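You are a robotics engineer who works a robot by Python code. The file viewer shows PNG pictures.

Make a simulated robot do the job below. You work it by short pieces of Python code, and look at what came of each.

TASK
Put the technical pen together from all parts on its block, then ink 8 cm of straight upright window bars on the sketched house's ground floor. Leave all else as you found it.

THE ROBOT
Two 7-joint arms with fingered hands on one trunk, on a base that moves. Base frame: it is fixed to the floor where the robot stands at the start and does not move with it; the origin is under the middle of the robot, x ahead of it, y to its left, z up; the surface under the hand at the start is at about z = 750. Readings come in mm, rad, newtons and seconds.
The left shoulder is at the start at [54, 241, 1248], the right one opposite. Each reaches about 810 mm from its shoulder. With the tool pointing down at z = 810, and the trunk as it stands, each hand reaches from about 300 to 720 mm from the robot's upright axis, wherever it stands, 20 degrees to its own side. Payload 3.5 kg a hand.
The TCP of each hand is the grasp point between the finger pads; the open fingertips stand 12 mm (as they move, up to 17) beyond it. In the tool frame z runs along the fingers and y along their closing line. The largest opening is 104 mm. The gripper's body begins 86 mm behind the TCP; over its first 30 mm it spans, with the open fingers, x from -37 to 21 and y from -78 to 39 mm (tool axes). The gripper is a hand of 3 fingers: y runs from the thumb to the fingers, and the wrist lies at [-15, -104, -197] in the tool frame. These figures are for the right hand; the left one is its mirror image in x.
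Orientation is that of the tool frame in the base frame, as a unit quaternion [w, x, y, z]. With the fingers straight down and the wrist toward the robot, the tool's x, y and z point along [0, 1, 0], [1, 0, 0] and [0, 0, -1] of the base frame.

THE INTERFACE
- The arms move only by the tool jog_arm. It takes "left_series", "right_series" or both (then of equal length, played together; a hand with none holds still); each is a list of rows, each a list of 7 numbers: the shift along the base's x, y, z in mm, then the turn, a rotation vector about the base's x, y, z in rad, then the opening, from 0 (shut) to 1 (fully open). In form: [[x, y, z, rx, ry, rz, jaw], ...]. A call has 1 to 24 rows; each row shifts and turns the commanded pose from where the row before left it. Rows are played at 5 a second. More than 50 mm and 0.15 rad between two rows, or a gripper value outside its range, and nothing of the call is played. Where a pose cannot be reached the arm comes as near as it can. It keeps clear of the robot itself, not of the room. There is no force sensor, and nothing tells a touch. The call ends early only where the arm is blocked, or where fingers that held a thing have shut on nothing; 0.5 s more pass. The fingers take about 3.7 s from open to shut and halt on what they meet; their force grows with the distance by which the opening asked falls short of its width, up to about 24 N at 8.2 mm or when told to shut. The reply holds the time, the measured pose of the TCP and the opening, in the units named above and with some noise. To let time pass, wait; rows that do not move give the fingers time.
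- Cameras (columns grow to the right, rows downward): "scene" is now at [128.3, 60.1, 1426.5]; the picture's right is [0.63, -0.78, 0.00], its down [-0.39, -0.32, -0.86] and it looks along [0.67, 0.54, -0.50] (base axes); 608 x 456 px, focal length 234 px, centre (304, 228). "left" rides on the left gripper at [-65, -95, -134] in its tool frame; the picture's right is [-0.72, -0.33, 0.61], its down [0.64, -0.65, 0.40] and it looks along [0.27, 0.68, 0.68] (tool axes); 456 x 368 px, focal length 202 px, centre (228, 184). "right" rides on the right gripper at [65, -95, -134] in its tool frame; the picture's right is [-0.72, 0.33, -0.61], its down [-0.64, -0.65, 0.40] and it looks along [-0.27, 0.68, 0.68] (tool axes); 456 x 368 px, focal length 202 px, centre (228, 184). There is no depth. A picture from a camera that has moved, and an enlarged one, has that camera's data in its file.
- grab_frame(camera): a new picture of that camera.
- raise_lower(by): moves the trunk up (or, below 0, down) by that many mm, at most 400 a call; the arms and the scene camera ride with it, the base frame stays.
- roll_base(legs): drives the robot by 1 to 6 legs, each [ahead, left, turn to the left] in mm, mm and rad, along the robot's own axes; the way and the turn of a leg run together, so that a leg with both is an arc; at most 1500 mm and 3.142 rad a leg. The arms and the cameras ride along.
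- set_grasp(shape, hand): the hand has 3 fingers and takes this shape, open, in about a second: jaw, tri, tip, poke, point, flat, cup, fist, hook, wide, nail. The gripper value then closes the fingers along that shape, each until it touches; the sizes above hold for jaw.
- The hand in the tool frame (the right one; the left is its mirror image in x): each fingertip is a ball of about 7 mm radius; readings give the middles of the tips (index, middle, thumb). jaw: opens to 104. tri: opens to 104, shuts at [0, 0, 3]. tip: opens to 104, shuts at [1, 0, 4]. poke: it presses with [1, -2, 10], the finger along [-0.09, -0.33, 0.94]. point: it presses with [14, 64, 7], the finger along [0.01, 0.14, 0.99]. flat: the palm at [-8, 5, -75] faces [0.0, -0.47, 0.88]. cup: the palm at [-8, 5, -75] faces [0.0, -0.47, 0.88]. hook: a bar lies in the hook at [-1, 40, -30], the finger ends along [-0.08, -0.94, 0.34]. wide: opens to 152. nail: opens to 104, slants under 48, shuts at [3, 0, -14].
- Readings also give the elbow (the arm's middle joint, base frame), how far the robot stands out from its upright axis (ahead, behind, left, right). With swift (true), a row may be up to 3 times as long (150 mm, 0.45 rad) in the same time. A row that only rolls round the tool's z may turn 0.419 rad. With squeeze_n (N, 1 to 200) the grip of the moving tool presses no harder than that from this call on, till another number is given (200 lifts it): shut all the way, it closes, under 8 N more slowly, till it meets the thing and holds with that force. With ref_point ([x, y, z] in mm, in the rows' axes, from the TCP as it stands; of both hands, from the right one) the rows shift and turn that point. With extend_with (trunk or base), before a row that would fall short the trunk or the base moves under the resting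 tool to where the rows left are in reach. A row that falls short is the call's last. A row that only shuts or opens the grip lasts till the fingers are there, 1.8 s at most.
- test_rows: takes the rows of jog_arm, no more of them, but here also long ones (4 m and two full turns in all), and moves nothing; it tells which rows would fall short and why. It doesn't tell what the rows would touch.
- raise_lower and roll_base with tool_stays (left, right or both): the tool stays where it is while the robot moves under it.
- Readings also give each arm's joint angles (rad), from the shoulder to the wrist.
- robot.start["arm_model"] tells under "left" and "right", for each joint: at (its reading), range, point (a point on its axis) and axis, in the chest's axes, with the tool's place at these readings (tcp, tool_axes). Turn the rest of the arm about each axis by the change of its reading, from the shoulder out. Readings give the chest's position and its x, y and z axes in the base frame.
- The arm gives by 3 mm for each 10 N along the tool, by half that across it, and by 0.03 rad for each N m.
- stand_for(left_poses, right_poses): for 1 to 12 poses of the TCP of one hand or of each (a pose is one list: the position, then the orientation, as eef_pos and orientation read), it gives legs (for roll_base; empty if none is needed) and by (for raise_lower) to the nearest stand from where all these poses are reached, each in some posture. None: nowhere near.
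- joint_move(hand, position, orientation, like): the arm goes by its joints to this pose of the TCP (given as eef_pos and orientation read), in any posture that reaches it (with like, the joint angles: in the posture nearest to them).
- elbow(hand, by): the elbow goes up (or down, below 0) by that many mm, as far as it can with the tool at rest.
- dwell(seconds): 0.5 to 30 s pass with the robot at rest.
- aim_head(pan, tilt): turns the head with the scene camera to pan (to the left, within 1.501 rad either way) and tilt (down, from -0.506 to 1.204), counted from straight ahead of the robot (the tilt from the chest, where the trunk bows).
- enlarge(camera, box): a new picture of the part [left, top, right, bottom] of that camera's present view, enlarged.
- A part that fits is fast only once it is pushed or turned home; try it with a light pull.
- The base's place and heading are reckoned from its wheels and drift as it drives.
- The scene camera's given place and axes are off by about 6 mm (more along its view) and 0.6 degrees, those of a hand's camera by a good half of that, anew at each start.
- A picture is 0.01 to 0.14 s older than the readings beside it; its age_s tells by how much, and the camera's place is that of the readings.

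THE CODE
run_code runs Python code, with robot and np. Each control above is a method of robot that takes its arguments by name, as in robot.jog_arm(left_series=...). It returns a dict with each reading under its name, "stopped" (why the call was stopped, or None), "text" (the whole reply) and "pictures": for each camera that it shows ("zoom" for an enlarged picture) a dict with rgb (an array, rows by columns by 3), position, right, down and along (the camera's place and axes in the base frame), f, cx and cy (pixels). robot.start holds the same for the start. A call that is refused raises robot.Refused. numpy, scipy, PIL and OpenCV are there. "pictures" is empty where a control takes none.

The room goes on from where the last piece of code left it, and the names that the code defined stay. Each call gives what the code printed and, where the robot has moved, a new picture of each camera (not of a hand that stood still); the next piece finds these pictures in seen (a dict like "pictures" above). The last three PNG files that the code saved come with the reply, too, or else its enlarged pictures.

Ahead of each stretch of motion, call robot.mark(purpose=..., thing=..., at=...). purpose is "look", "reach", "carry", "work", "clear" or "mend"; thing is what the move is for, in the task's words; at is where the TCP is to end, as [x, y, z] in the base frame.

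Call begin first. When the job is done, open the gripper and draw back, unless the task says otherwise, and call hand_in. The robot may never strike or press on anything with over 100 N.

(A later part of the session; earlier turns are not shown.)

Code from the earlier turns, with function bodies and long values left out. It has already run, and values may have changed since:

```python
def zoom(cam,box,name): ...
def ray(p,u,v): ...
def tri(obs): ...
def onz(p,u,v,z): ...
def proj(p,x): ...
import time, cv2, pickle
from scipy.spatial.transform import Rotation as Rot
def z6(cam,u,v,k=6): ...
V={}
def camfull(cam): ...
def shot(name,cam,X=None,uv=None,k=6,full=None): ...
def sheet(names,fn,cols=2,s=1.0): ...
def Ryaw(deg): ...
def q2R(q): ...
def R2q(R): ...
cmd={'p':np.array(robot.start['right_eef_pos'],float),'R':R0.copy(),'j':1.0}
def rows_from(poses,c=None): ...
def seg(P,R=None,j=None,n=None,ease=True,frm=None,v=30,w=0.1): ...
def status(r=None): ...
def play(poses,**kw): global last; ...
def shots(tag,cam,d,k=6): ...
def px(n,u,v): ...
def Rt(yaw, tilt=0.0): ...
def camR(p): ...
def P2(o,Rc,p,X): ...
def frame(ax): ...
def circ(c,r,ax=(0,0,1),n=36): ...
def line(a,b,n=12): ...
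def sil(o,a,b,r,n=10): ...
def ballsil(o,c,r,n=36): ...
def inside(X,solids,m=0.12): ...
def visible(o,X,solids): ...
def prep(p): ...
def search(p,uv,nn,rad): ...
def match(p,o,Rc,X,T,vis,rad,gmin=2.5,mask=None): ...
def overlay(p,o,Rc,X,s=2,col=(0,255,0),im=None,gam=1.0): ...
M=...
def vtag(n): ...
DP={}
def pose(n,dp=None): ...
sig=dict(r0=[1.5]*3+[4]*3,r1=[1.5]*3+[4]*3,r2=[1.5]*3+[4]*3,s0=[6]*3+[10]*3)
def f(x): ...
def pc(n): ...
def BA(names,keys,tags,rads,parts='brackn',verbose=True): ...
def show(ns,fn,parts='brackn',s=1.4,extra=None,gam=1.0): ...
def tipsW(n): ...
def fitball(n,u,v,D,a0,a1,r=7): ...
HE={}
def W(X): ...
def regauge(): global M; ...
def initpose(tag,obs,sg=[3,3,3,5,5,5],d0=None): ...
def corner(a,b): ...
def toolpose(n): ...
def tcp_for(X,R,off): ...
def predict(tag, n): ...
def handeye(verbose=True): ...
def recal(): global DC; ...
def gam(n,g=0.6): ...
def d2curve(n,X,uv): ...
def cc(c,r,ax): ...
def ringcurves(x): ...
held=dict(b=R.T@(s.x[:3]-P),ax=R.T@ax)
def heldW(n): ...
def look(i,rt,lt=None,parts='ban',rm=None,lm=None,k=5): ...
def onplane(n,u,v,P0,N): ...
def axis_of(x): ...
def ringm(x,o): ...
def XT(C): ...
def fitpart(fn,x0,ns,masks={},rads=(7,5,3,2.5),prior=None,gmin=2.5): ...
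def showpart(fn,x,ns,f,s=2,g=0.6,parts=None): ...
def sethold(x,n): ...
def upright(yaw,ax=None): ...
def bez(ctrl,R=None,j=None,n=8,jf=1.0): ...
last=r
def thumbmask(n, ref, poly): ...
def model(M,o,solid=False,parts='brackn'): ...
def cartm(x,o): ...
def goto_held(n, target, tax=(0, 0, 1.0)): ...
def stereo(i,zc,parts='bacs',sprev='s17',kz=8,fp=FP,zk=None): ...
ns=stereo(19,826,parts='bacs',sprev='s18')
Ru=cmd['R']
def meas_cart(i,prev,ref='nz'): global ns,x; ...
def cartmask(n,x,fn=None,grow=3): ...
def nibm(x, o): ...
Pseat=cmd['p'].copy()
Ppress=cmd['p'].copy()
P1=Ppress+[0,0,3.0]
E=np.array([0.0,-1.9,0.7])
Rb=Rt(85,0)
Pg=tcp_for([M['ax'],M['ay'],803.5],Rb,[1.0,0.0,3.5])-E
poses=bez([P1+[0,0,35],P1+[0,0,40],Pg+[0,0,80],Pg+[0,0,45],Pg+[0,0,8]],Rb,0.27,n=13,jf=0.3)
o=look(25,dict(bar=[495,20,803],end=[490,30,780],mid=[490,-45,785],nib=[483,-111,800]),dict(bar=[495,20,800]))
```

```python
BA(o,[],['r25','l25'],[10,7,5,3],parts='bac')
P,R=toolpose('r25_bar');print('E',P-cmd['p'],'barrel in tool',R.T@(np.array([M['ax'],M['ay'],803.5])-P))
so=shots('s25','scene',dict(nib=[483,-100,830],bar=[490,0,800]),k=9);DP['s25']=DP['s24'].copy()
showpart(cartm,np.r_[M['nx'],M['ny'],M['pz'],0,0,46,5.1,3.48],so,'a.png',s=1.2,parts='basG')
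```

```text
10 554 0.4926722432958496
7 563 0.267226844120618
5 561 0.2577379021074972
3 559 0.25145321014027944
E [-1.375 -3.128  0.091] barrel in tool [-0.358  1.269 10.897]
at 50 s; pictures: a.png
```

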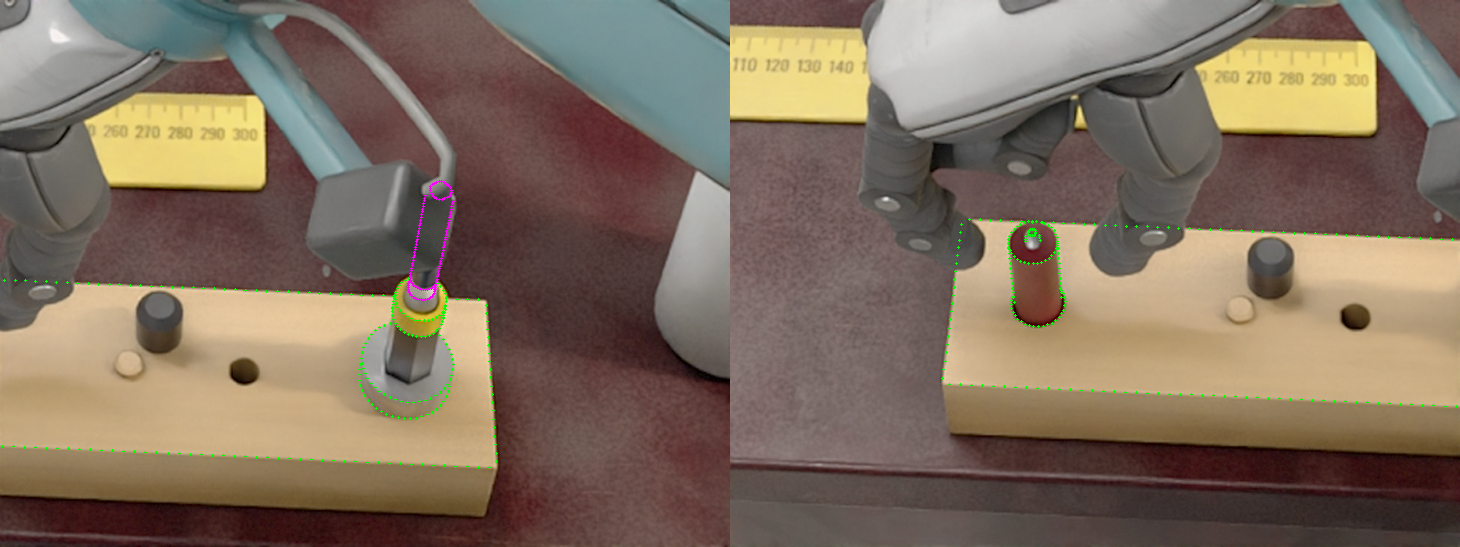

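```python
P0=cmd['p'].copy();P1=P0+Rb@np.array([-1.2,0.8,7.4])
r=play([((P0+2*P1)/3,Rb,0.22),(P1,Rb,0.18),(P1,Rb,0.0),(P1,Rb,0.0)],squeeze_n=16)
def barm(x,o):
    a=axis_of(x);b=x[:3];L=x[5];r=M['ar'];t=b+L*a
    return [circ(b,r,a,48),circ(t,r,a,48),circ(t+5*a,M['ast'],a,12)]+sil(o,b,t,r,40)+sil(o,t,t+4*a,M['asr'],3),[(b,t,r,r),(t,t+5*a,M['asr'],M['asr'])]
if 7<last['right_grip_width']<14:
    robot.mark(purpose="carry", thing="red barrel over the cartridge", at=[483,-111,930])
    r=play([(P1+[0,0,dz],Rb,0.0) for dz in (3,9,17,26,33)])
o=look(26,dict(bar=[495,20,812],end=[490,30,780],mid=[490,-45,785]),dict(bar=[495,20,800]))
so=shots('s26','scene',dict(nib=[483,-100,830],bar=[490,0,810]),k=9);DP['s26']=DP['s24'].copy();sig['s26']=sig['s17']
BA(o+so,[],['r26','l26','s26'],[10,7,5,3],parts='bcs',verbose=False)
x0=np.r_[M['ax'],M['ay'],786.3,0,0,59]
showpart(barm,x0,['r26_bar','l26_bar','s26_bar','s26_nib'],'a.png',s=1.2,parts='bcs')
```

```text
t 52.7 stopped None pos [496.4  22.2 808.1] err [-1.456 -0.608  1.2  ] rot err [ 0.006  0.006 -0.005] w 14.5 tips [[1.4, 10.8, 3.0], [-9.2, -2.8, -56.2], [-0.5, -11.5, 1.6]]
at 53 s; pictures: scene, right, a.png
```

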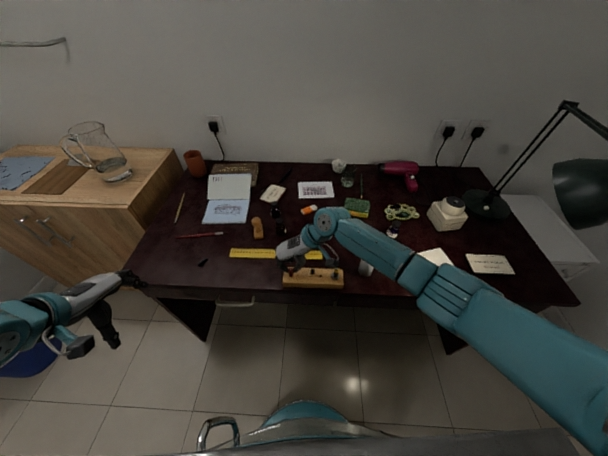

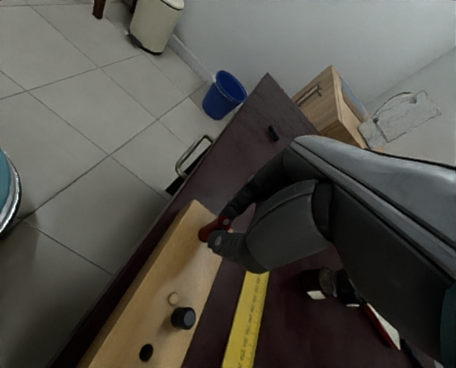

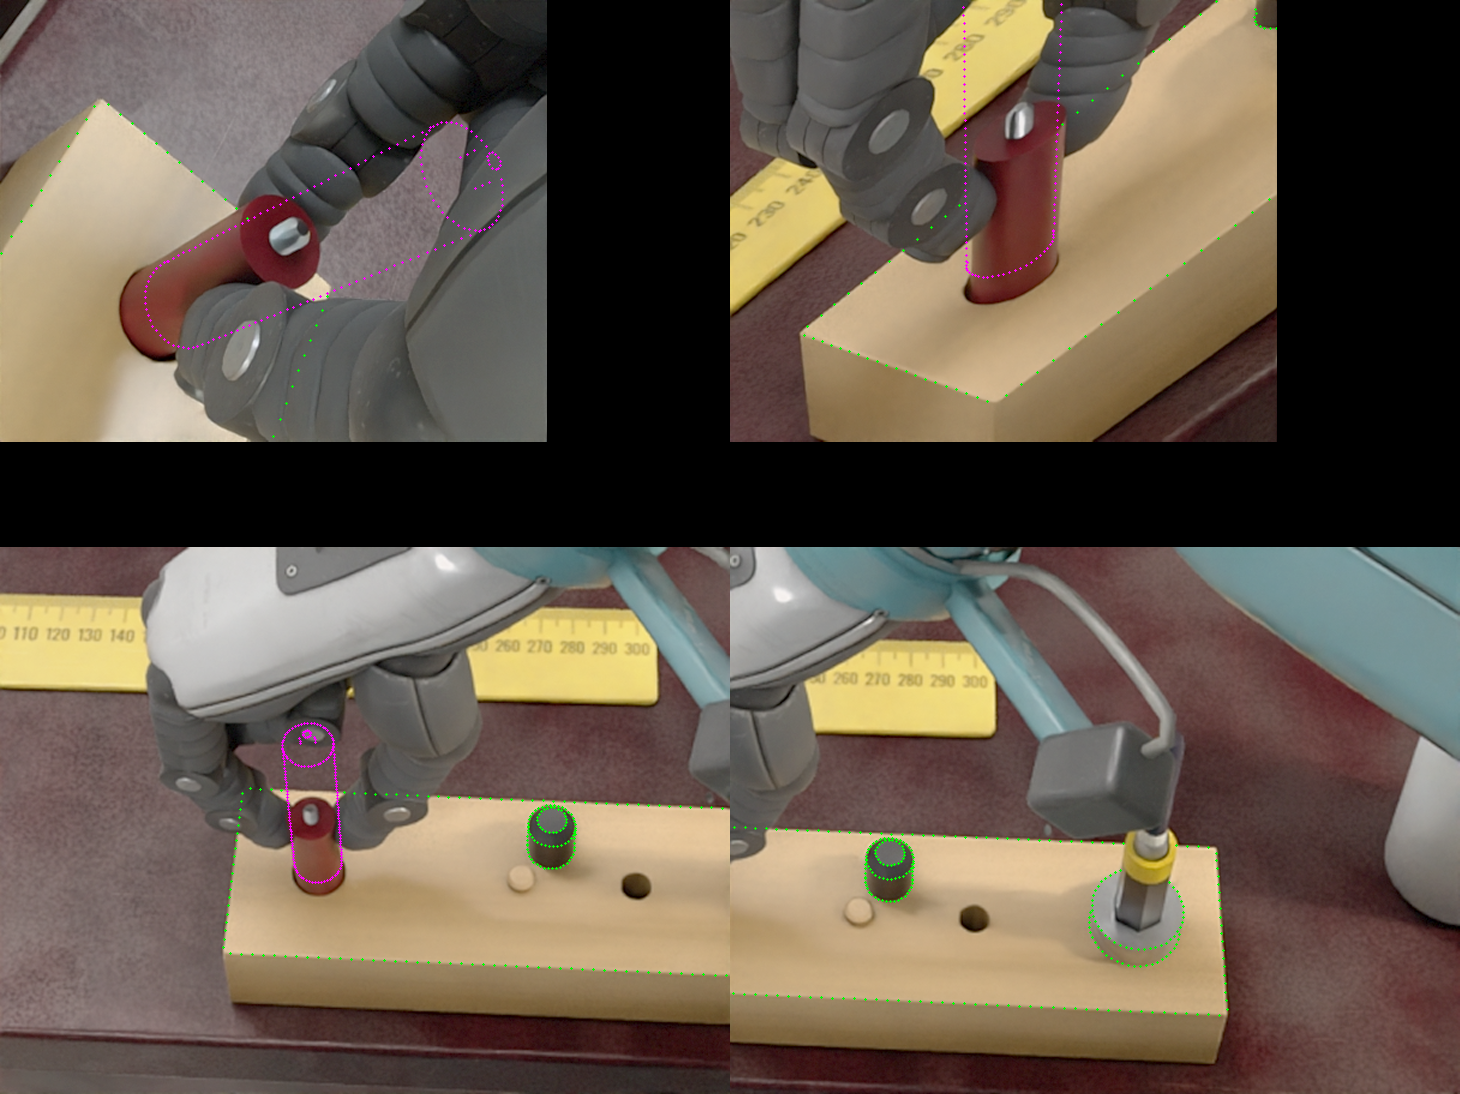

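```python
robot.mark(purpose="carry", thing="red barrel over the cartridge", at=[483,-111,930])
P1=cmd['p']+[1.0,0.2,0]
r=play([(P1+[0,0,dz],Rb,0.0) for dz in (3,9,17,26,34)])
o=look(27,dict(bar=[495,20,818],end=[490,30,780],mid=[490,-45,785],nib=[483,-111,795]),dict(bar=[495,20,800]))
so=shots('s27','scene',dict(nib=[483,-100,830],bar=[490,0,810]),k=9);DP['s27']=DP['s26'].copy();sig['s27']=sig['s17']
BA(o+so,[],['r27','l27','s27'],[10,7,5,3],parts='bcs',verbose=False)
x0=np.r_[M['ax'],M['ay'],786.3,0,0,59]
showpart(barm,x0,['r27_bar','l27_bar','s27_bar'],'a.png',s=1.2,parts='bcs')
```

```text
t 54.1 stopped None pos [496.8  21.1 840.3] err [-2.056 -1.908 -0.6  ] rot err [ 0.004  0.006 -0.005] w 14.4 tips [[1.4, 10.8, 3.0], [-7.7, -3.1, -58.4], [-0.5, -11.5, 1.6]]
out nib [ 90.812 430.255]
at 54 s; pictures: scene, right, a.png
```

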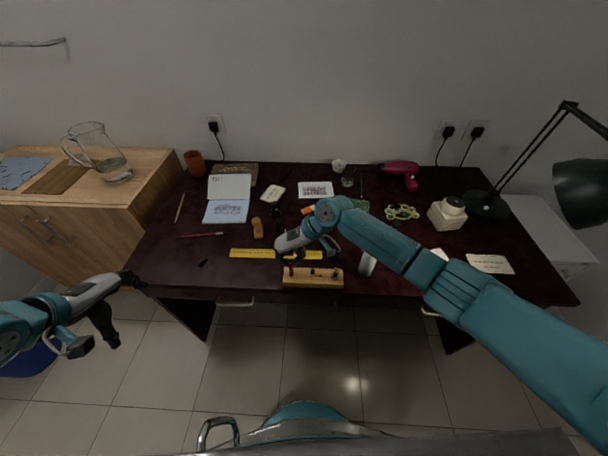

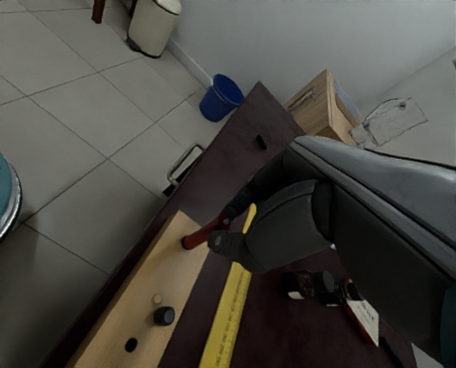

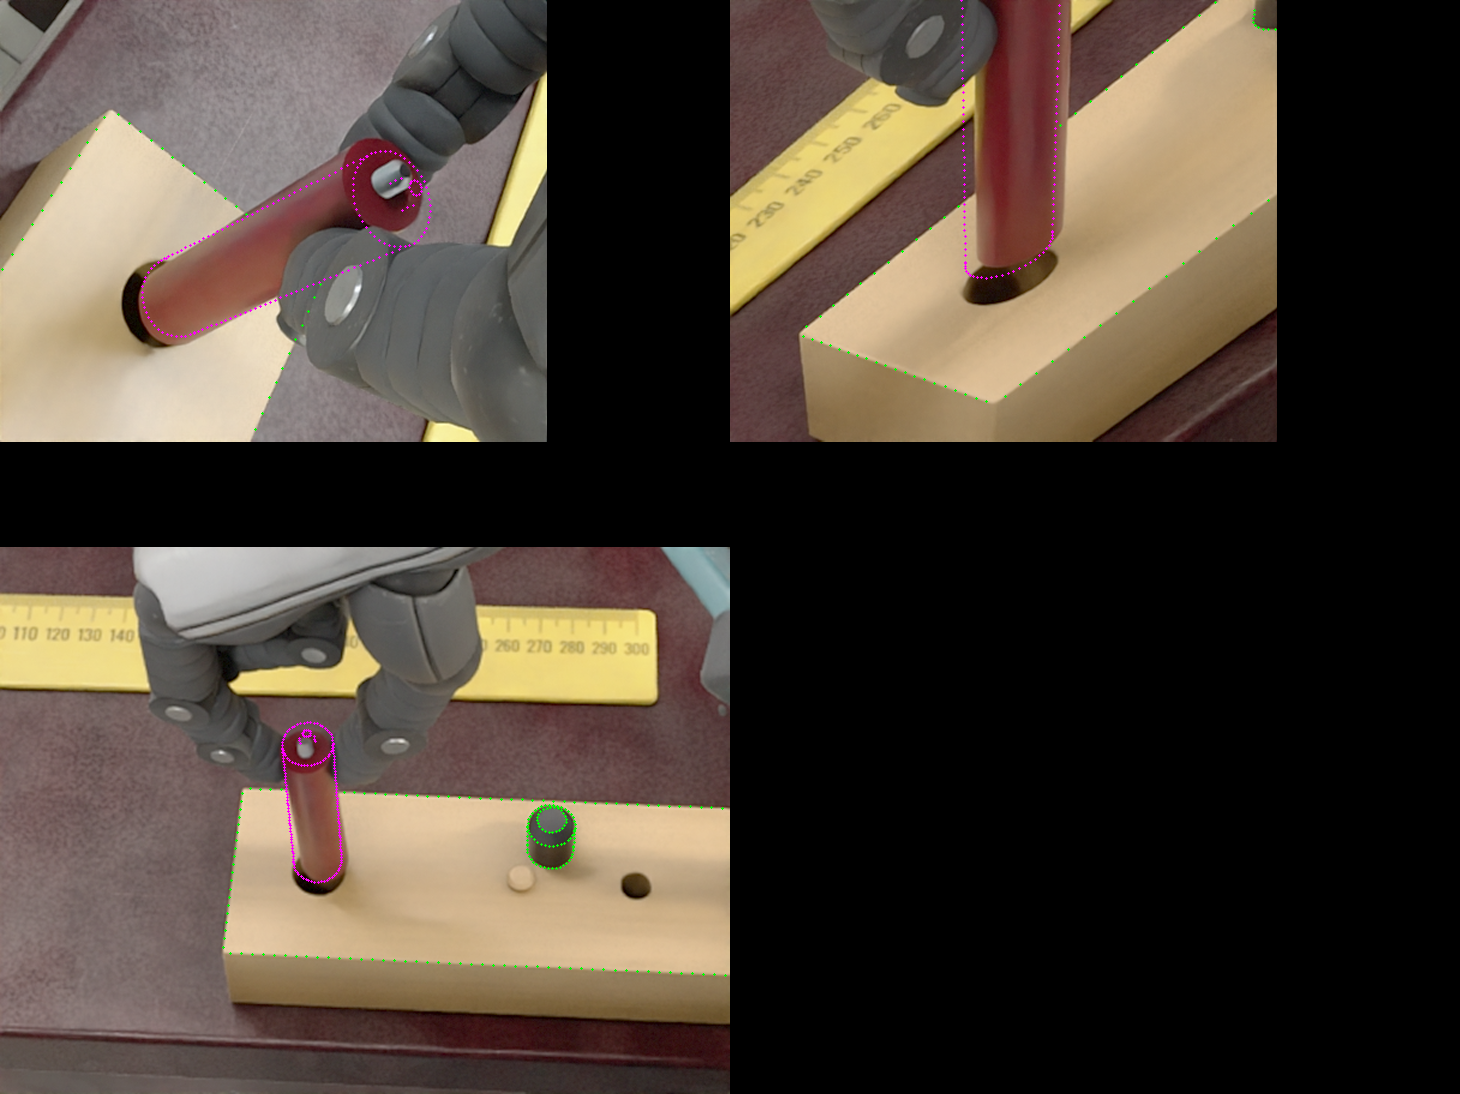

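```python
t0=tri([(pc('r27_bar'),403/1.2,170/1.2),(pc('s27_bar'),305/1.2,(741-547)/1.2)]);print(t0)
b0=np.array([495.6,18.9,786.5]);d=t0[0]-b0
TPB=[(228,272),(233,225),(250,197),(280,190),(305,187),(330,200),(400,203),(456,100),(700,100),(700,400),(400,400),(270,320)]
mk={'r27_bar':[TPB],'l27_bar':[[(60,0),(215,0),(225,35),(205,75),(170,95)]]}
x=fitpart(barm,np.r_[b0,d[:2]/d[2],np.linalg.norm(d)-5],['r27_bar','l27_bar','s27_bar'],mk,prior=[3,3,3,.1,.1,3],gmin=1.5);sethold(x,'r27_bar');BL=x[5]
showpart(barm,x,['r27_bar','l27_bar'],'a.png',s=1.5)
```

```text
(array([492.47 ,  20.713, 851.434]), [0.14, 0.14])
fit [495.301  18.263 787.288  -0.038   0.043  58.826] sd [0.019 0.017 0.037 0.001 0.001 0.058] n 408 med 0.33
held {'b': array([ 1.171, -1.981, 53.494]), 'ax': array([ 0.048,  0.045, -0.998])} E [-1.922 -3.227 -0.115]
at 54 s; pictures: a.png
```

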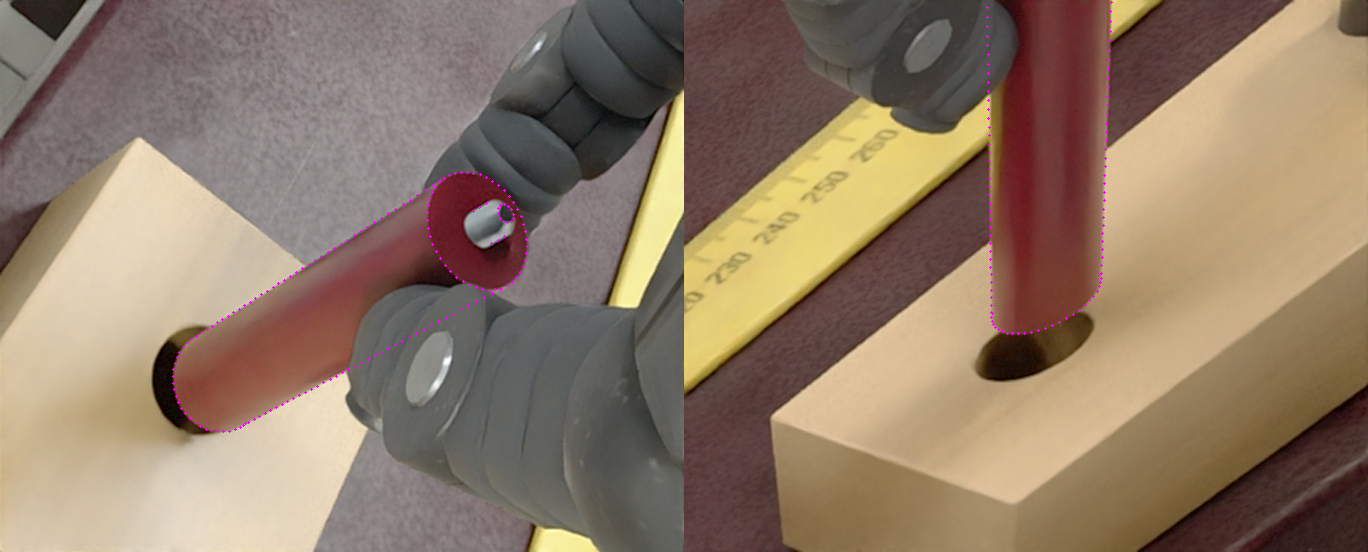

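```python
def warp(n,ref,g=0.6):
    a,b=V[n],V[ref];s=b['f']/a['f']
    return cv2.warpAffine(gam(n,g),np.array([[s,0,b['cx']-s*a['cx']],[0,s,b['cy']-s*a['cy']]]),b['rgb'].shape[1::-1],flags=cv2.INTER_CUBIC)
A_,B_=warp('r26_bar','r27_bar'),gam('r27_bar')
C_=warp('r25_bar','r27_bar')
sheet([A_,B_,(A_//2+B_//2),C_],'a.png',s=1.5)
for n in ('r27_bar',):
    P,R=toolpose(n)
    print('index dip pin',R.T@(tri([(pc('r27_bar'),429/1.2,39/1.2),(pc('s27_bar'),223/1.2,(756-547)/1.2),(pc('l27_bar'),(924-730)/1.2,36/1.2)])[0]-P))
    print('thumb pin',R.T@(tri([(pc('r27_bar'),343/1.2,296/1.2),(pc('s27_bar'),395/1.2,(746-547)/1.2)])[0]-P))
P,R=toolpose('r25_bar')
print('open: index dip pin',R.T@(tri([(pc('r25_end'),404,37),(pc('s25_bar'),(921-730)/1.2,244/1.2),(pc('l25_bar'),138,172)])[0]-P))
print('open: thumb pin',R.T@(tri([(pc('r25_end'),293,340),(pc('s25_bar'),(1153-730)/1.2,238/1.2)])[0]-P))
```

```text
index dip pin [ 8.983 21.485 -9.647]
thumb pin [  8.367 -22.708 -16.035]
open: index dip pin [ 8.458 29.815 -9.514]
open: thumb pin [  7.875 -31.278 -15.644]
at 54 s; pictures: a.png
```

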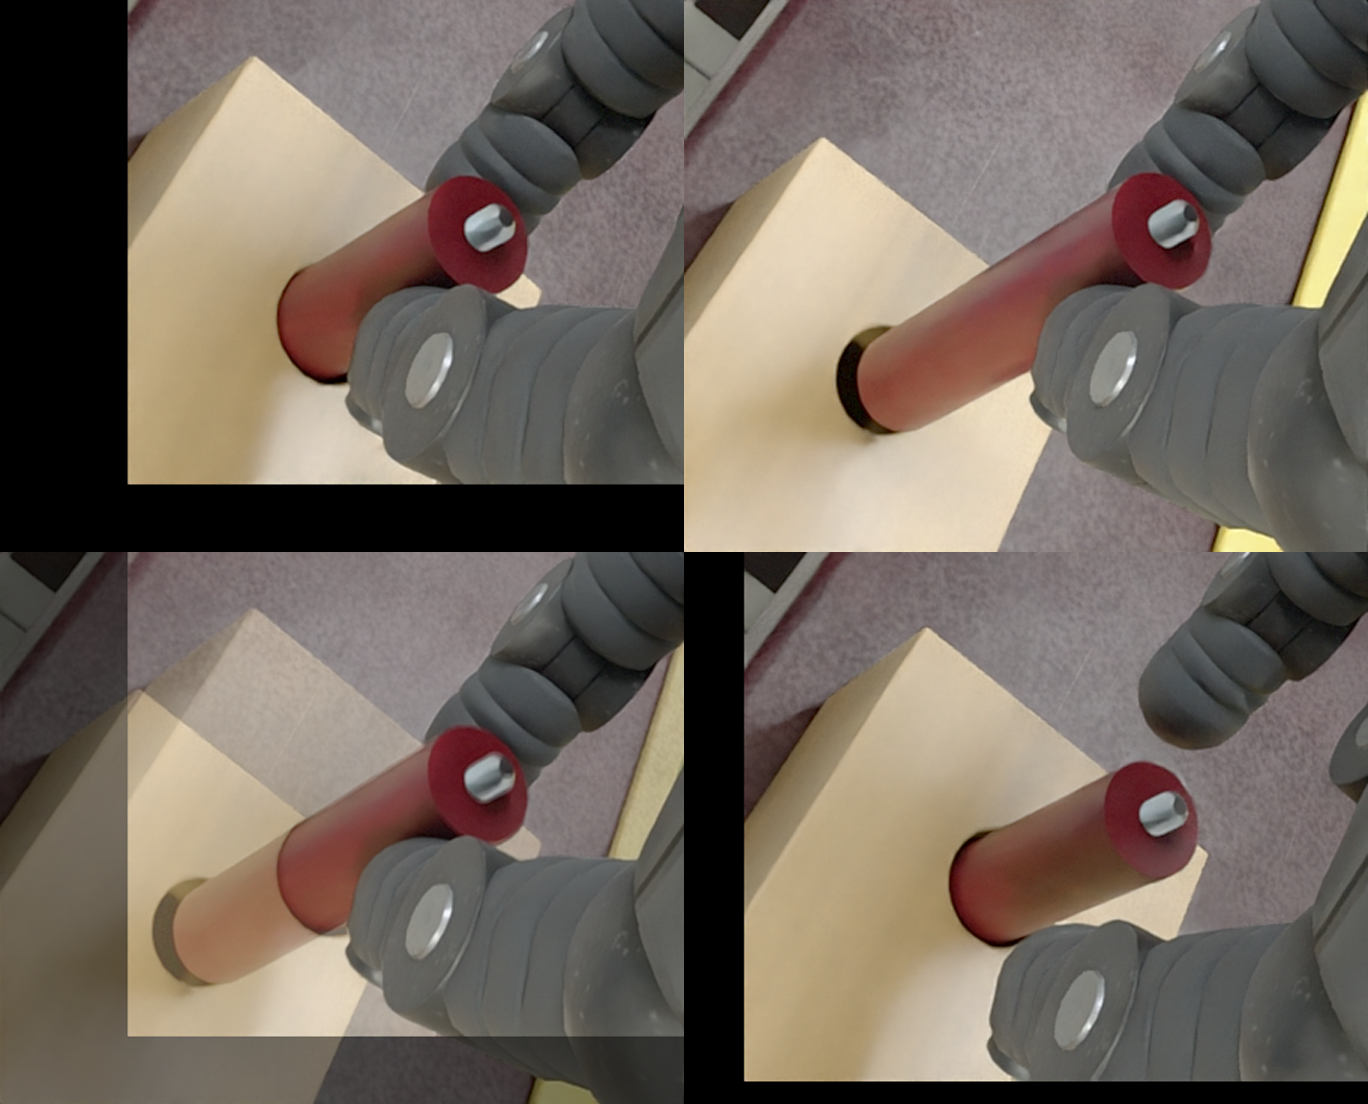

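```python
E=np.array([0.0,-1.8,0.3]);HE['e']=E.copy()
KT=M['pz']+46
Ru=upright(100);Pt=tcp_for([M['nx'],M['ny'],KT+4],Ru,held['b'])-E
poses=bez([cmd['p']+[0,-10,70],Pt+[0,50,25],Pt+[0,3,12],Pt],Ru,n=11)
print(robot.test_rows(right_series=rows_from(poses))['text'])
for P_,R_,_ in poses: print((P_+E+R_@held['b']).round(1),end=' ')
r=play(poses)
FPB=[(120,235),(135,205),(285,105),(330,35),(380,-20),(700,-20),(700,330),(400,330),(228,270),(150,285)]
def meas_bar(i,prev,zc,ref,zk=None,kz=6):
    global ns,x
    ns=stereo(i,zc,parts='bcs',sprev='s%d'%prev,kz=kz,fp=FPB,zk=zk)
    mk={n:[thumbmask(n,'r27_bar',TPB)] for n in ns[:2]}
    x=fitpart(barm,np.r_[heldW(ns[0]),BL],ns,mk,rads=(9,6,4,3,3),prior=[3,3,3,.1,.1,.1],gmin=1.0);sethold(x,ns[0])
    print('offset',x[:3]-[M['nx'],M['ny'],ref])
    showpart(barm,x,ns[1::2],'a.png',parts='bsG',s=1.6)
meas_bar(28,27,850,KT,zk=885)
```

```text
every row is in reach
right fingertips at the last pose, as now bent (base frame): [[483.0, -99.0, 928.0], [498.0, -113.0, 988.0], [488.0, -121.0, 928.0]]
[497.2  16.  803.2] [496.2   8.2 822.3] [494.3  -4.7 842.3] [491.8 -22.4 860.3] [489.1 -42.9 874.2] [486.7 -63.6 882.8] [484.8 -81.8 886.4] [483.6 -95.8 886. ] [ 483.  -104.8  883.4] [ 482.7 -109.4  880.1] [ 482.7 -110.9  877.4] t 56.6 stopped None pos [ 485.7 -109.4  929.9] err [-0.718 -0.558 -0.566] rot err [-0.001  0.007 -0.002] w 14.4 tips [[1.4, 10.8, 3.0], [-7.7, -3.1, -58.4], [-0.2, -10.9, 2.2]]
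fit [ 481.39  -110.649  877.266   -0.001   -0.005   58.774] sd [0.014 0.017 0.047 0.    0.    0.051] n 591 med 0.5
held {'b': array([ 1.281, -2.144, 52.837]), 'ax': array([ 0.048,  0.043, -0.998])} E [-1.339 -1.537 -0.433]
offset [-1.29   0.211  3.913]
at 57 s; pictures: scene, right, a.png
```

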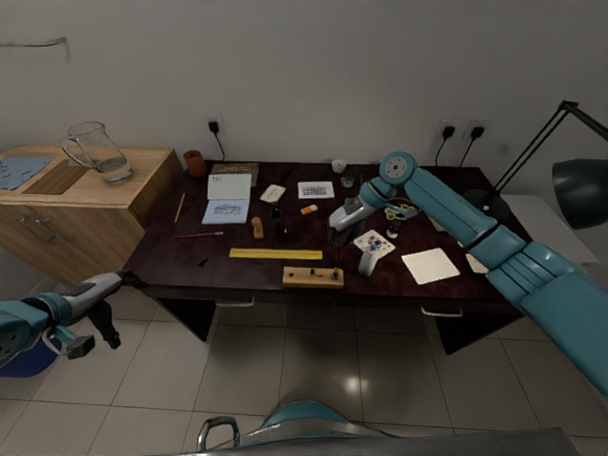

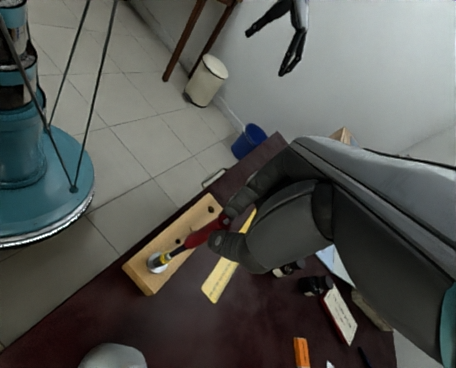

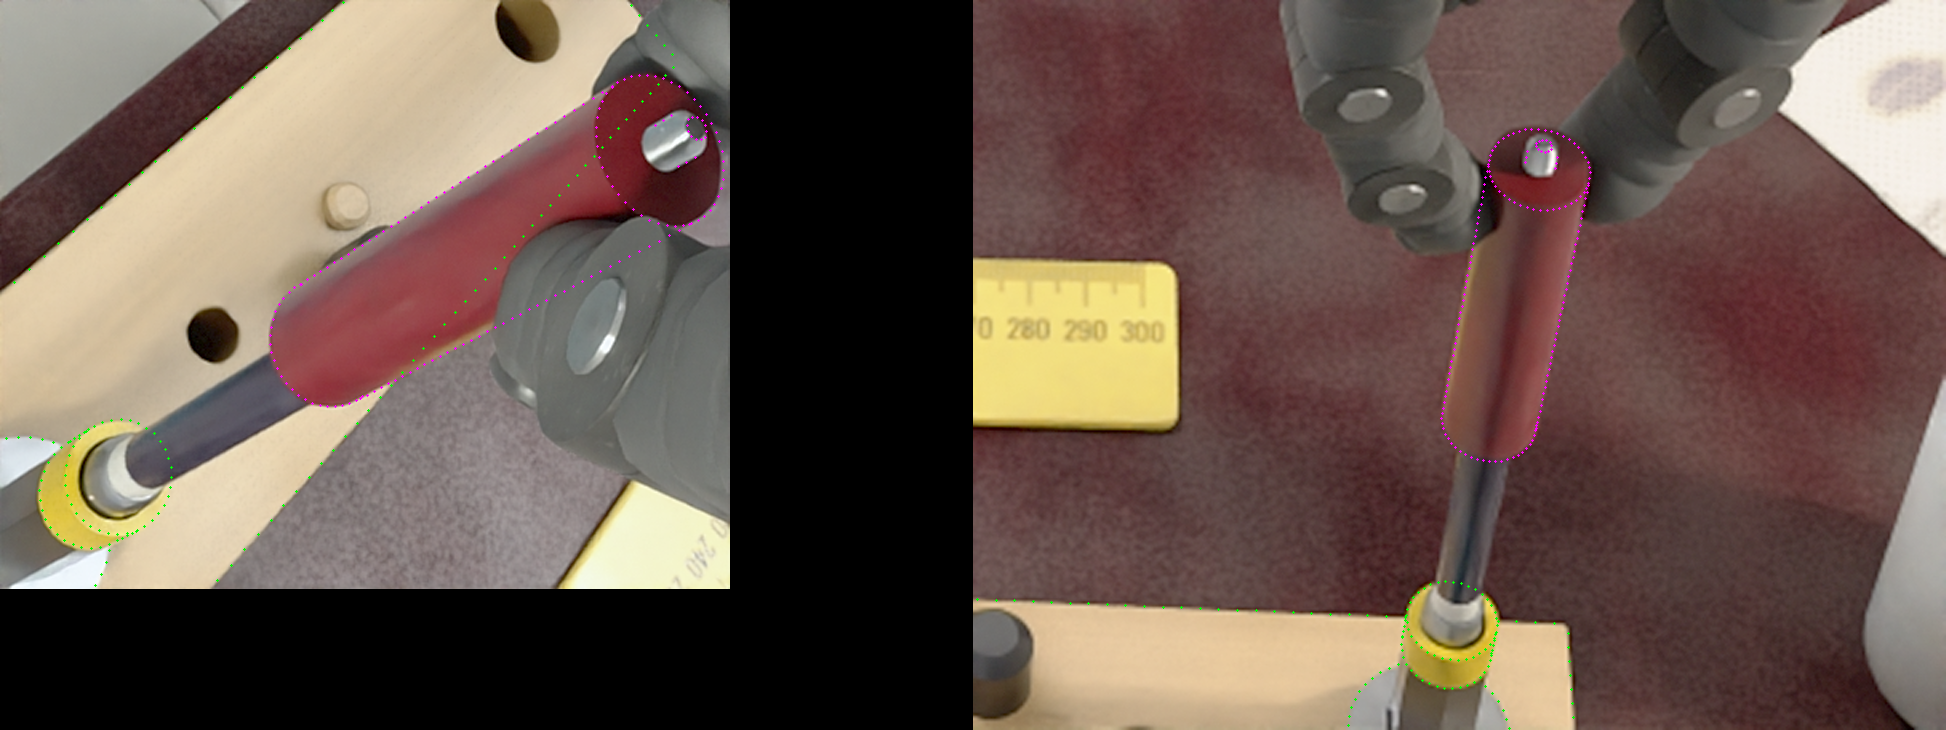

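```python
mk={n:[cartmask(n,x,barm,5)] for n in ns}
xk=fitpart(cartm,np.r_[M['nx'],M['ny'],M['pz'],0,0,46,5.1,3.48],ns,mk,rads=(5,4,3),prior=[1,1,.3,.02,.02,.1,.1,.1],gmin=1.0)
ktop=xk[:3]+46*axis_of(xk);print('cart top',ktop)
d1=np.r_[ktop[:2]-x[:2],0];d2=np.r_[xk[:2]-x[:2],0]+[-0.5,0.1,0];print(d1,d2)
if np.linalg.norm(d1)<2.5:
    P0=cmd['p'].copy();d1=d1*0.9
    r=play([(P0+d1+(d2-d1)*dz/48+[0,0,-dz],Ru,0.0) for dz in (1.5,4,8,14,22,31,39,45,48.5)])
    meas_bar(29,28,828,M['pz'],zk=852)
```

```text
fit [ 482.803 -111.231  827.167   -0.008    0.001   46.       5.14     3.463] sd [0.019 0.019 0.052 0.001 0.001 0.05  0.046 0.008] n 434 med 0.28
cart top [ 482.445 -111.182  873.166]
[ 1.056 -0.534  0.   ] [ 0.914 -0.482  0.   ]
t 58.7 stopped None pos [ 486.7 -110.4  880.5] err [-0.631 -1.075 -1.466] rot err [-0.001  0.007 -0.002] w 14.4 tips [[1.4, 10.8, 3.0], [-7.7, -3.1, -58.4], [-0.2, -10.9, 2.2]]
fit [ 482.095 -111.32   827.217   -0.003   -0.002   60.372] sd [0.016 0.019 0.057 0.    0.    0.064] n 649 med 0.5
held {'b': array([ 1.269, -2.233, 54.455]), 'ax': array([ 0.048,  0.043, -0.998])} E [-1.545 -1.586 -0.359]
offset [-0.585 -0.46  -0.136]
at 59 s; pictures: scene, right, a.png
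```

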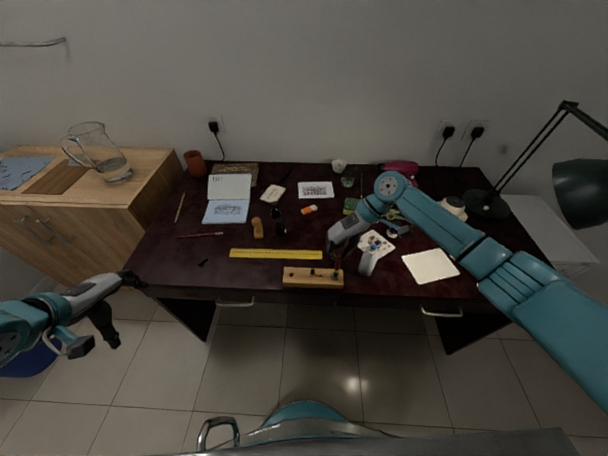

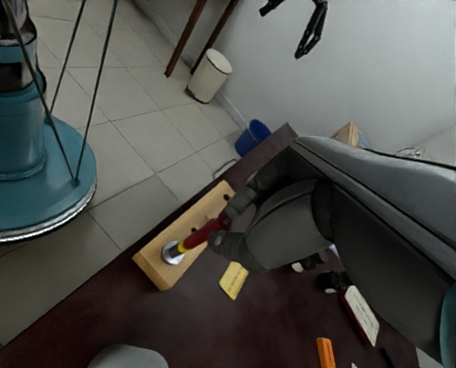

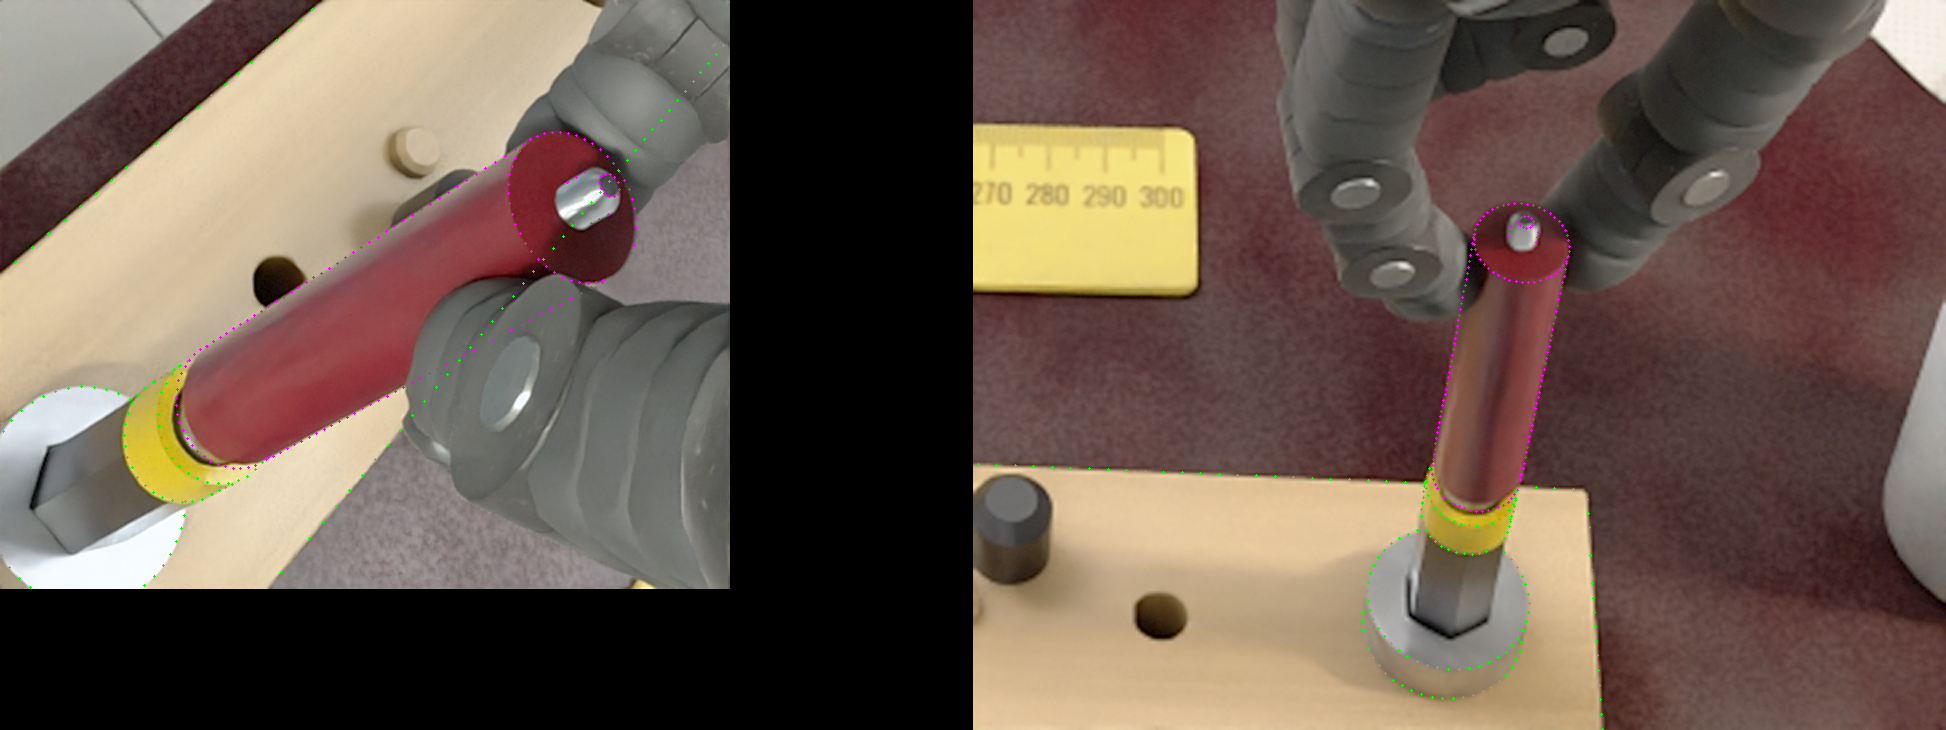

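```python
def barm(x,o):
    a=axis_of(x);b=x[:3];L=BL;r=M['ar'];t=b+L*a
    return [circ(b,r,a,8),circ(t,r,a,60),circ(t+5*a,M['ast'],a,12)]+sil(o,b,t,r,40)+sil(o,t,t+4*a,M['asr'],3),[(b,t,r,r),(t,t+5*a,M['asr'],M['asr'])]
held['b']=np.array([1.35,-2.16,52.86]);RT_=M['hz']+8.07
robot.mark(purpose="work", thing="red barrel: seat it on the nib section", at=[486,-111,874])
P0=cmd['p'].copy()+[0.65,0.1,0]
r=play([(P0+[0,0,-dz],Ru,0.0) for dz in (0.8,2.2,3.6,5,6.2)])
meas_bar(30,29,826,RT_,zk=850)
```

```text
t 60.2 stopped None pos [ 488.  -109.1  876.8] err [0.019 0.125 1.034] rot err [ 0.001  0.003 -0.   ] w 14.1 tips [[1.4, 10.8, 3.0], [-7.7, -3.1, -58.4], [0.9, -10.5, 1.7]]
fit [ 482.97  -111.329  825.134    0.004   -0.003   58.826] sd [0.017 0.02  0.019 0.    0.    0.05 ] n 597 med 0.49
held {'b': array([ 2.197, -1.945, 52.197]), 'ax': array([ 0.042,  0.042, -0.998])} E [-0.43  -1.767  1.446]
offset [ 0.29  -0.469  2.754]
at 60 s; pictures: scene, right, a.png
```

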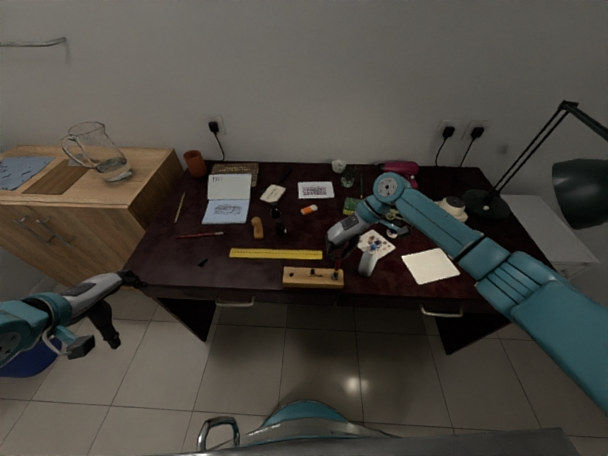

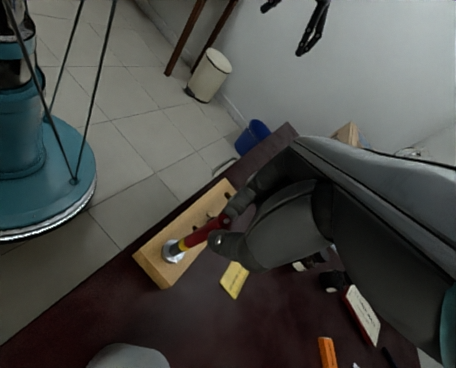

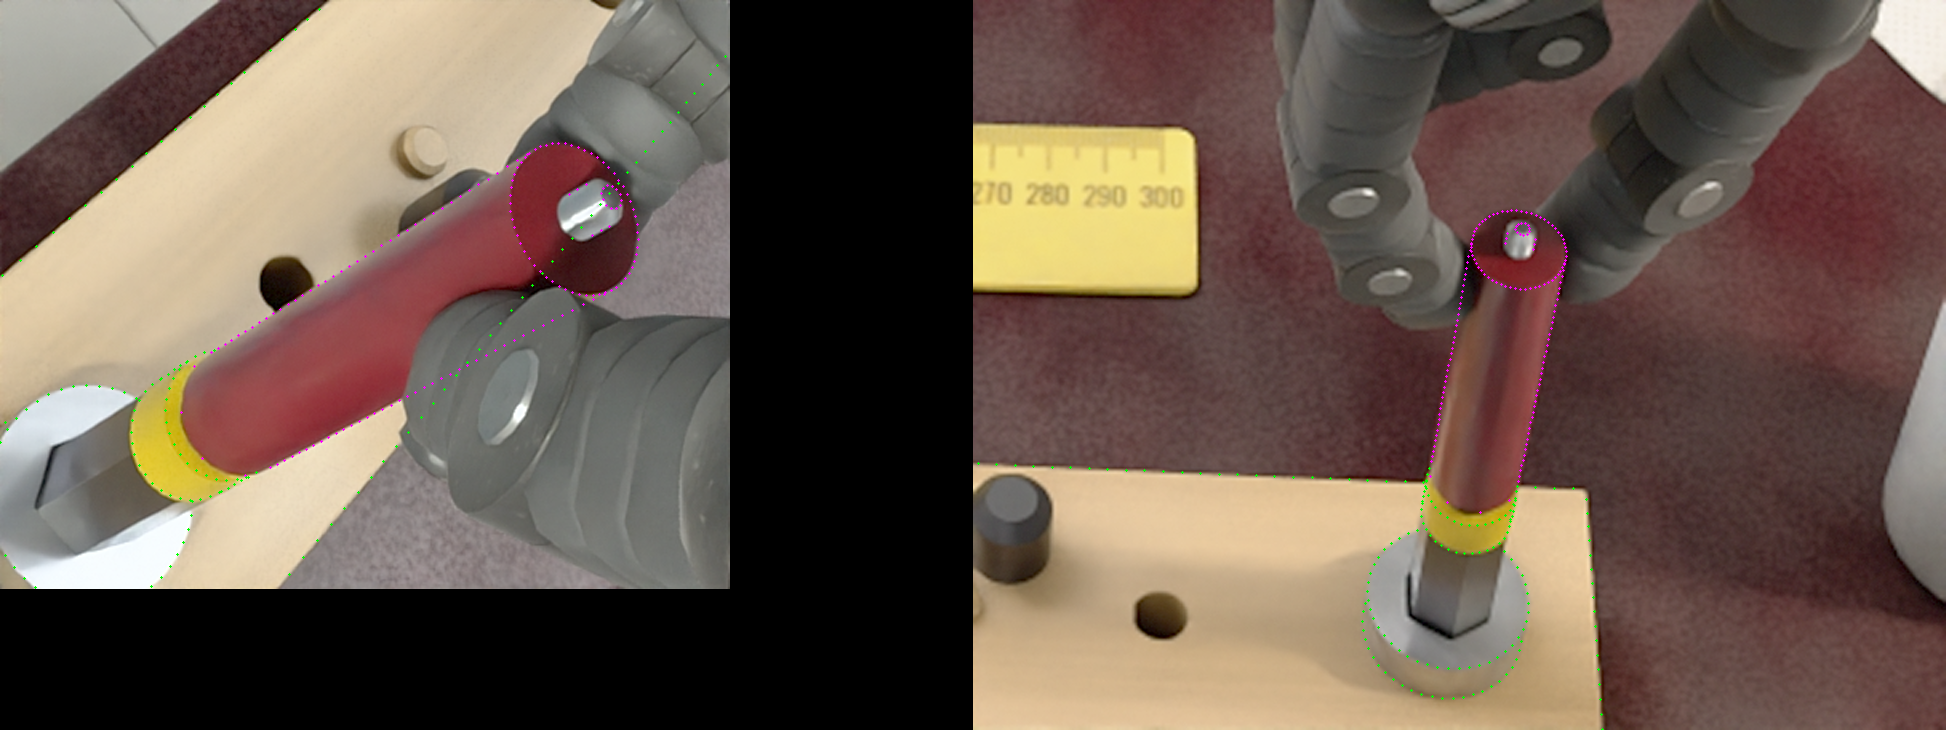

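```python
robot.mark(purpose="work", thing="red barrel: screw it onto the nib section", at=[486,-113,874])
def turn(deg,piv,dz=0.0,j=0.0,dxy=(0,0),step=0.14):
    n=int(np.ceil(abs(np.radians(deg))/step));out=[]
    for i in range(1,n+1):
        s_=i/n;Q=Rot.from_euler('z',deg*s_,degrees=True).as_matrix()
        out.append((piv+Q@(cmd['p']-piv)+np.r_[dxy,dz]*s_,Q@cmd['R'],j))
    return out
def pivot(): return cmd['p']+cmd['R']@(held['b']+49.5*held['ax'])
piv=pivot();print(piv)
r=play(turn(-50,piv,dz=0.0,dxy=(-0.5,0)))
meas_bar(31,30,826,RT_,zk=850)
```

```text
[ 483.601 -109.719  873.197]
t 62.2 stopped None pos [ 486.7 -113.3  876.7] err [ 0.404 -0.543  0.934] rot err [ 0.003  0.004 -0.   ] w 11.1 tips [[1.8, 9.8, 3.7], [-7.7, -3.1, -58.4], [1.2, -9.9, 2.8]]
fit [ 482.572 -110.558  824.463   -0.005    0.01    58.826] sd [0.03  0.013 0.028 0.001 0.    0.05 ] n 600 med 0.25
held {'b': array([ 2.618, -1.873, 52.877]), 'ax': array([ 0.062,  0.054, -0.997])} E [-0.055 -1.831  1.391]
offset [-0.108  0.302  2.083]
at 62 s; pictures: scene, right, a.png
```

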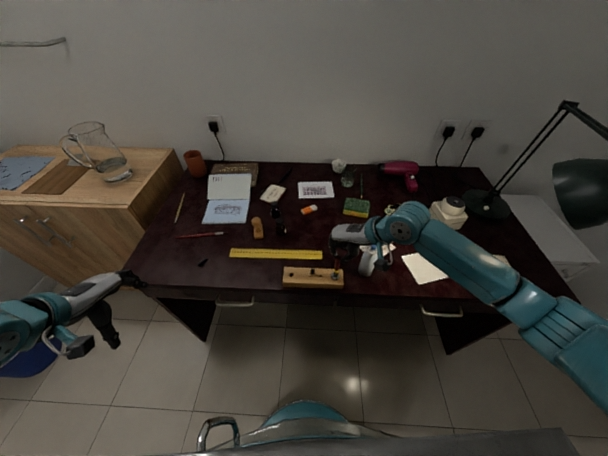

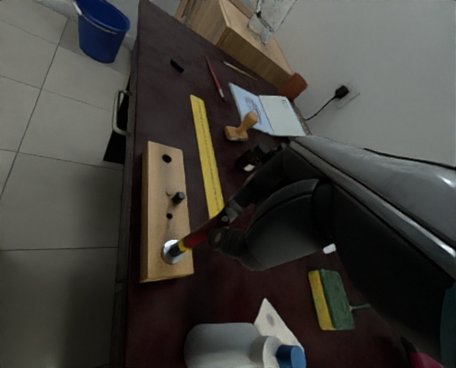

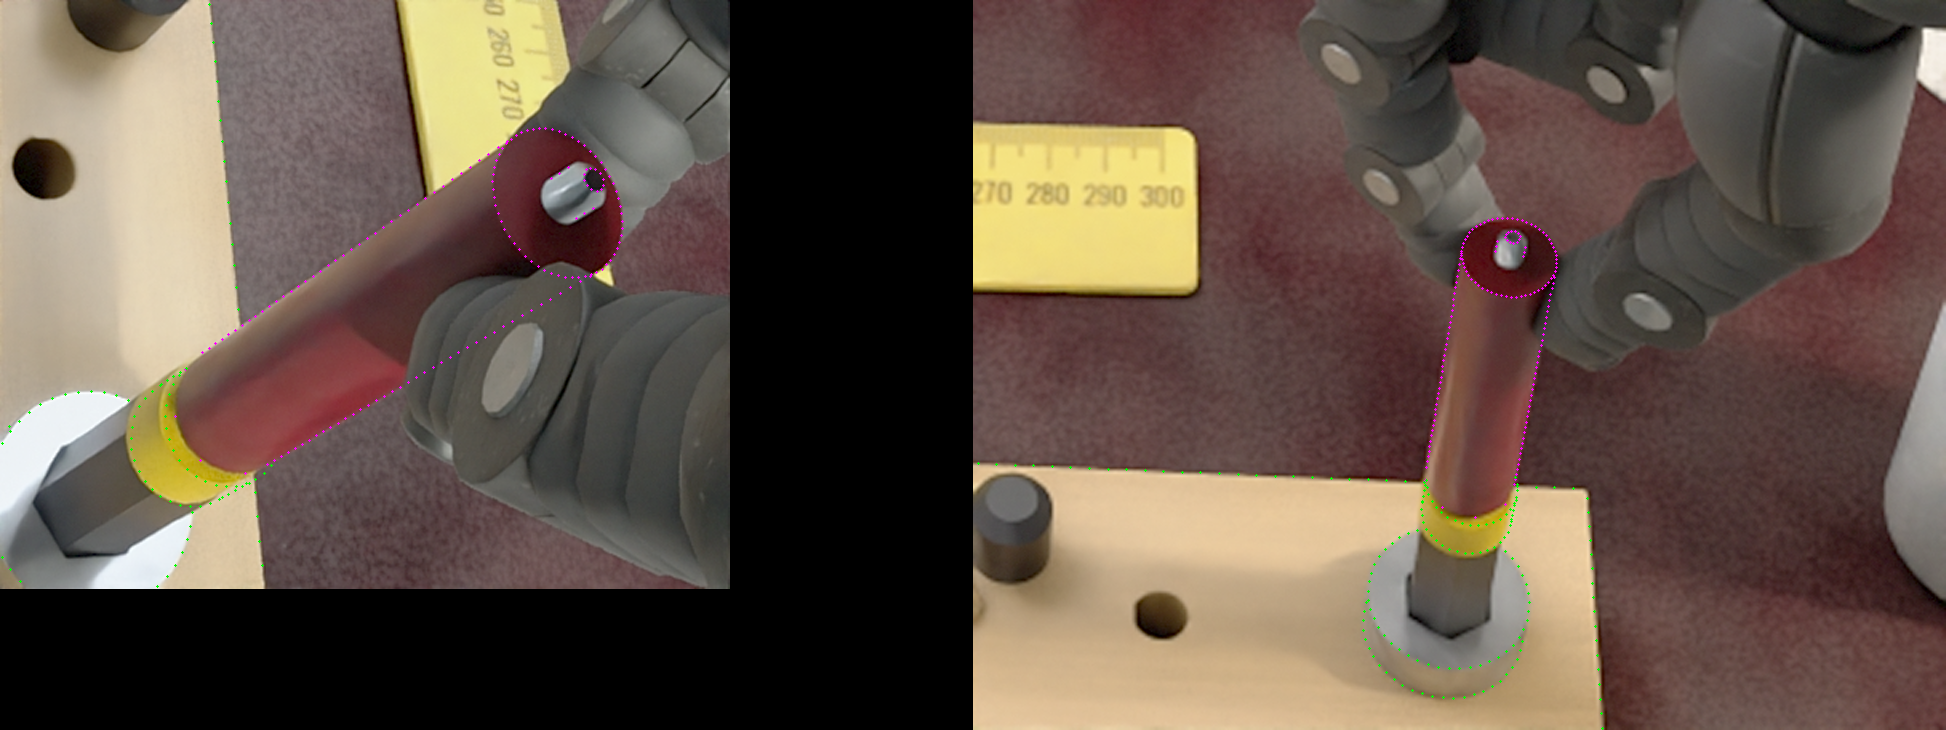

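```python
r=play([(cmd['p']+[0,0,1.5],cmd['R'],0.0),(cmd['p']+[0,0,1.5],cmd['R'],0.23)])
E=np.array([-1.0,-1.7,-0.2]);HE['e']=E.copy()
AX=np.array([482.75,-110.95])
Rb=Rt(115,0);Pg=tcp_for([AX[0],AX[1],883.3-10],Rb,[0.2,0.2,3.3])-E
r=play(seg(Pg,Rb,n=11,ease=False))
def meas_free(i,prev,z0):
    global ns,x
    ns=stereo(i,826,parts='bcs',sprev='s%d'%prev,kz=6,fp=FPB,zk=850)
    x=fitpart(barm,np.r_[AX,z0,0,0,BL],ns,{},rads=(9,6,4,3,3),prior=[3,3,3,.1,.1,.1],gmin=1.0);sethold(x,ns[0])
    print('gap',x[2]-RT_,'at pinch',held['b']+held['ax']*(held['b'][2]-3.3))
    showpart(barm,x,ns[1::2],'a.png',parts='bsG',s=1.6)
meas_free(32,31,824.5)
```

```text
t 63.9 stopped None pos [ 484.7 -113.2  876.6] err [-1.596 -0.443 -0.666] rot err [0.003 0.004 0.002] w 25.6 tips [[0.4, 19.4, 3.5], [-8.5, -2.5, -50.3], [-0.1, -18.9, 1.0]]
t 66.6 stopped None pos [ 485.2 -110.2  876.4] err [ 1.184 -0.853 -0.4  ] rot err [-0.002  0.002 -0.001] w 25.9 tips [[0.4, 19.4, 3.5], [-8.9, -3.6, -47.1], [-0.1, -18.9, 1.0]]
fit [ 482.705 -111.052  825.441   -0.003    0.004   58.826] sd [0.016 0.021 0.02  0.    0.001 0.05 ] n 637 med 0.49
held {'b': array([ 1.508,  0.728, 51.769]), 'ax': array([ 0.004, -0.001, -1.   ])} E [ 0.381 -1.359  0.408]
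gap 3.0613030598437945 at pinch [1.712 0.671 3.3  ]
at 67 s; pictures: scene, right, a.png
```

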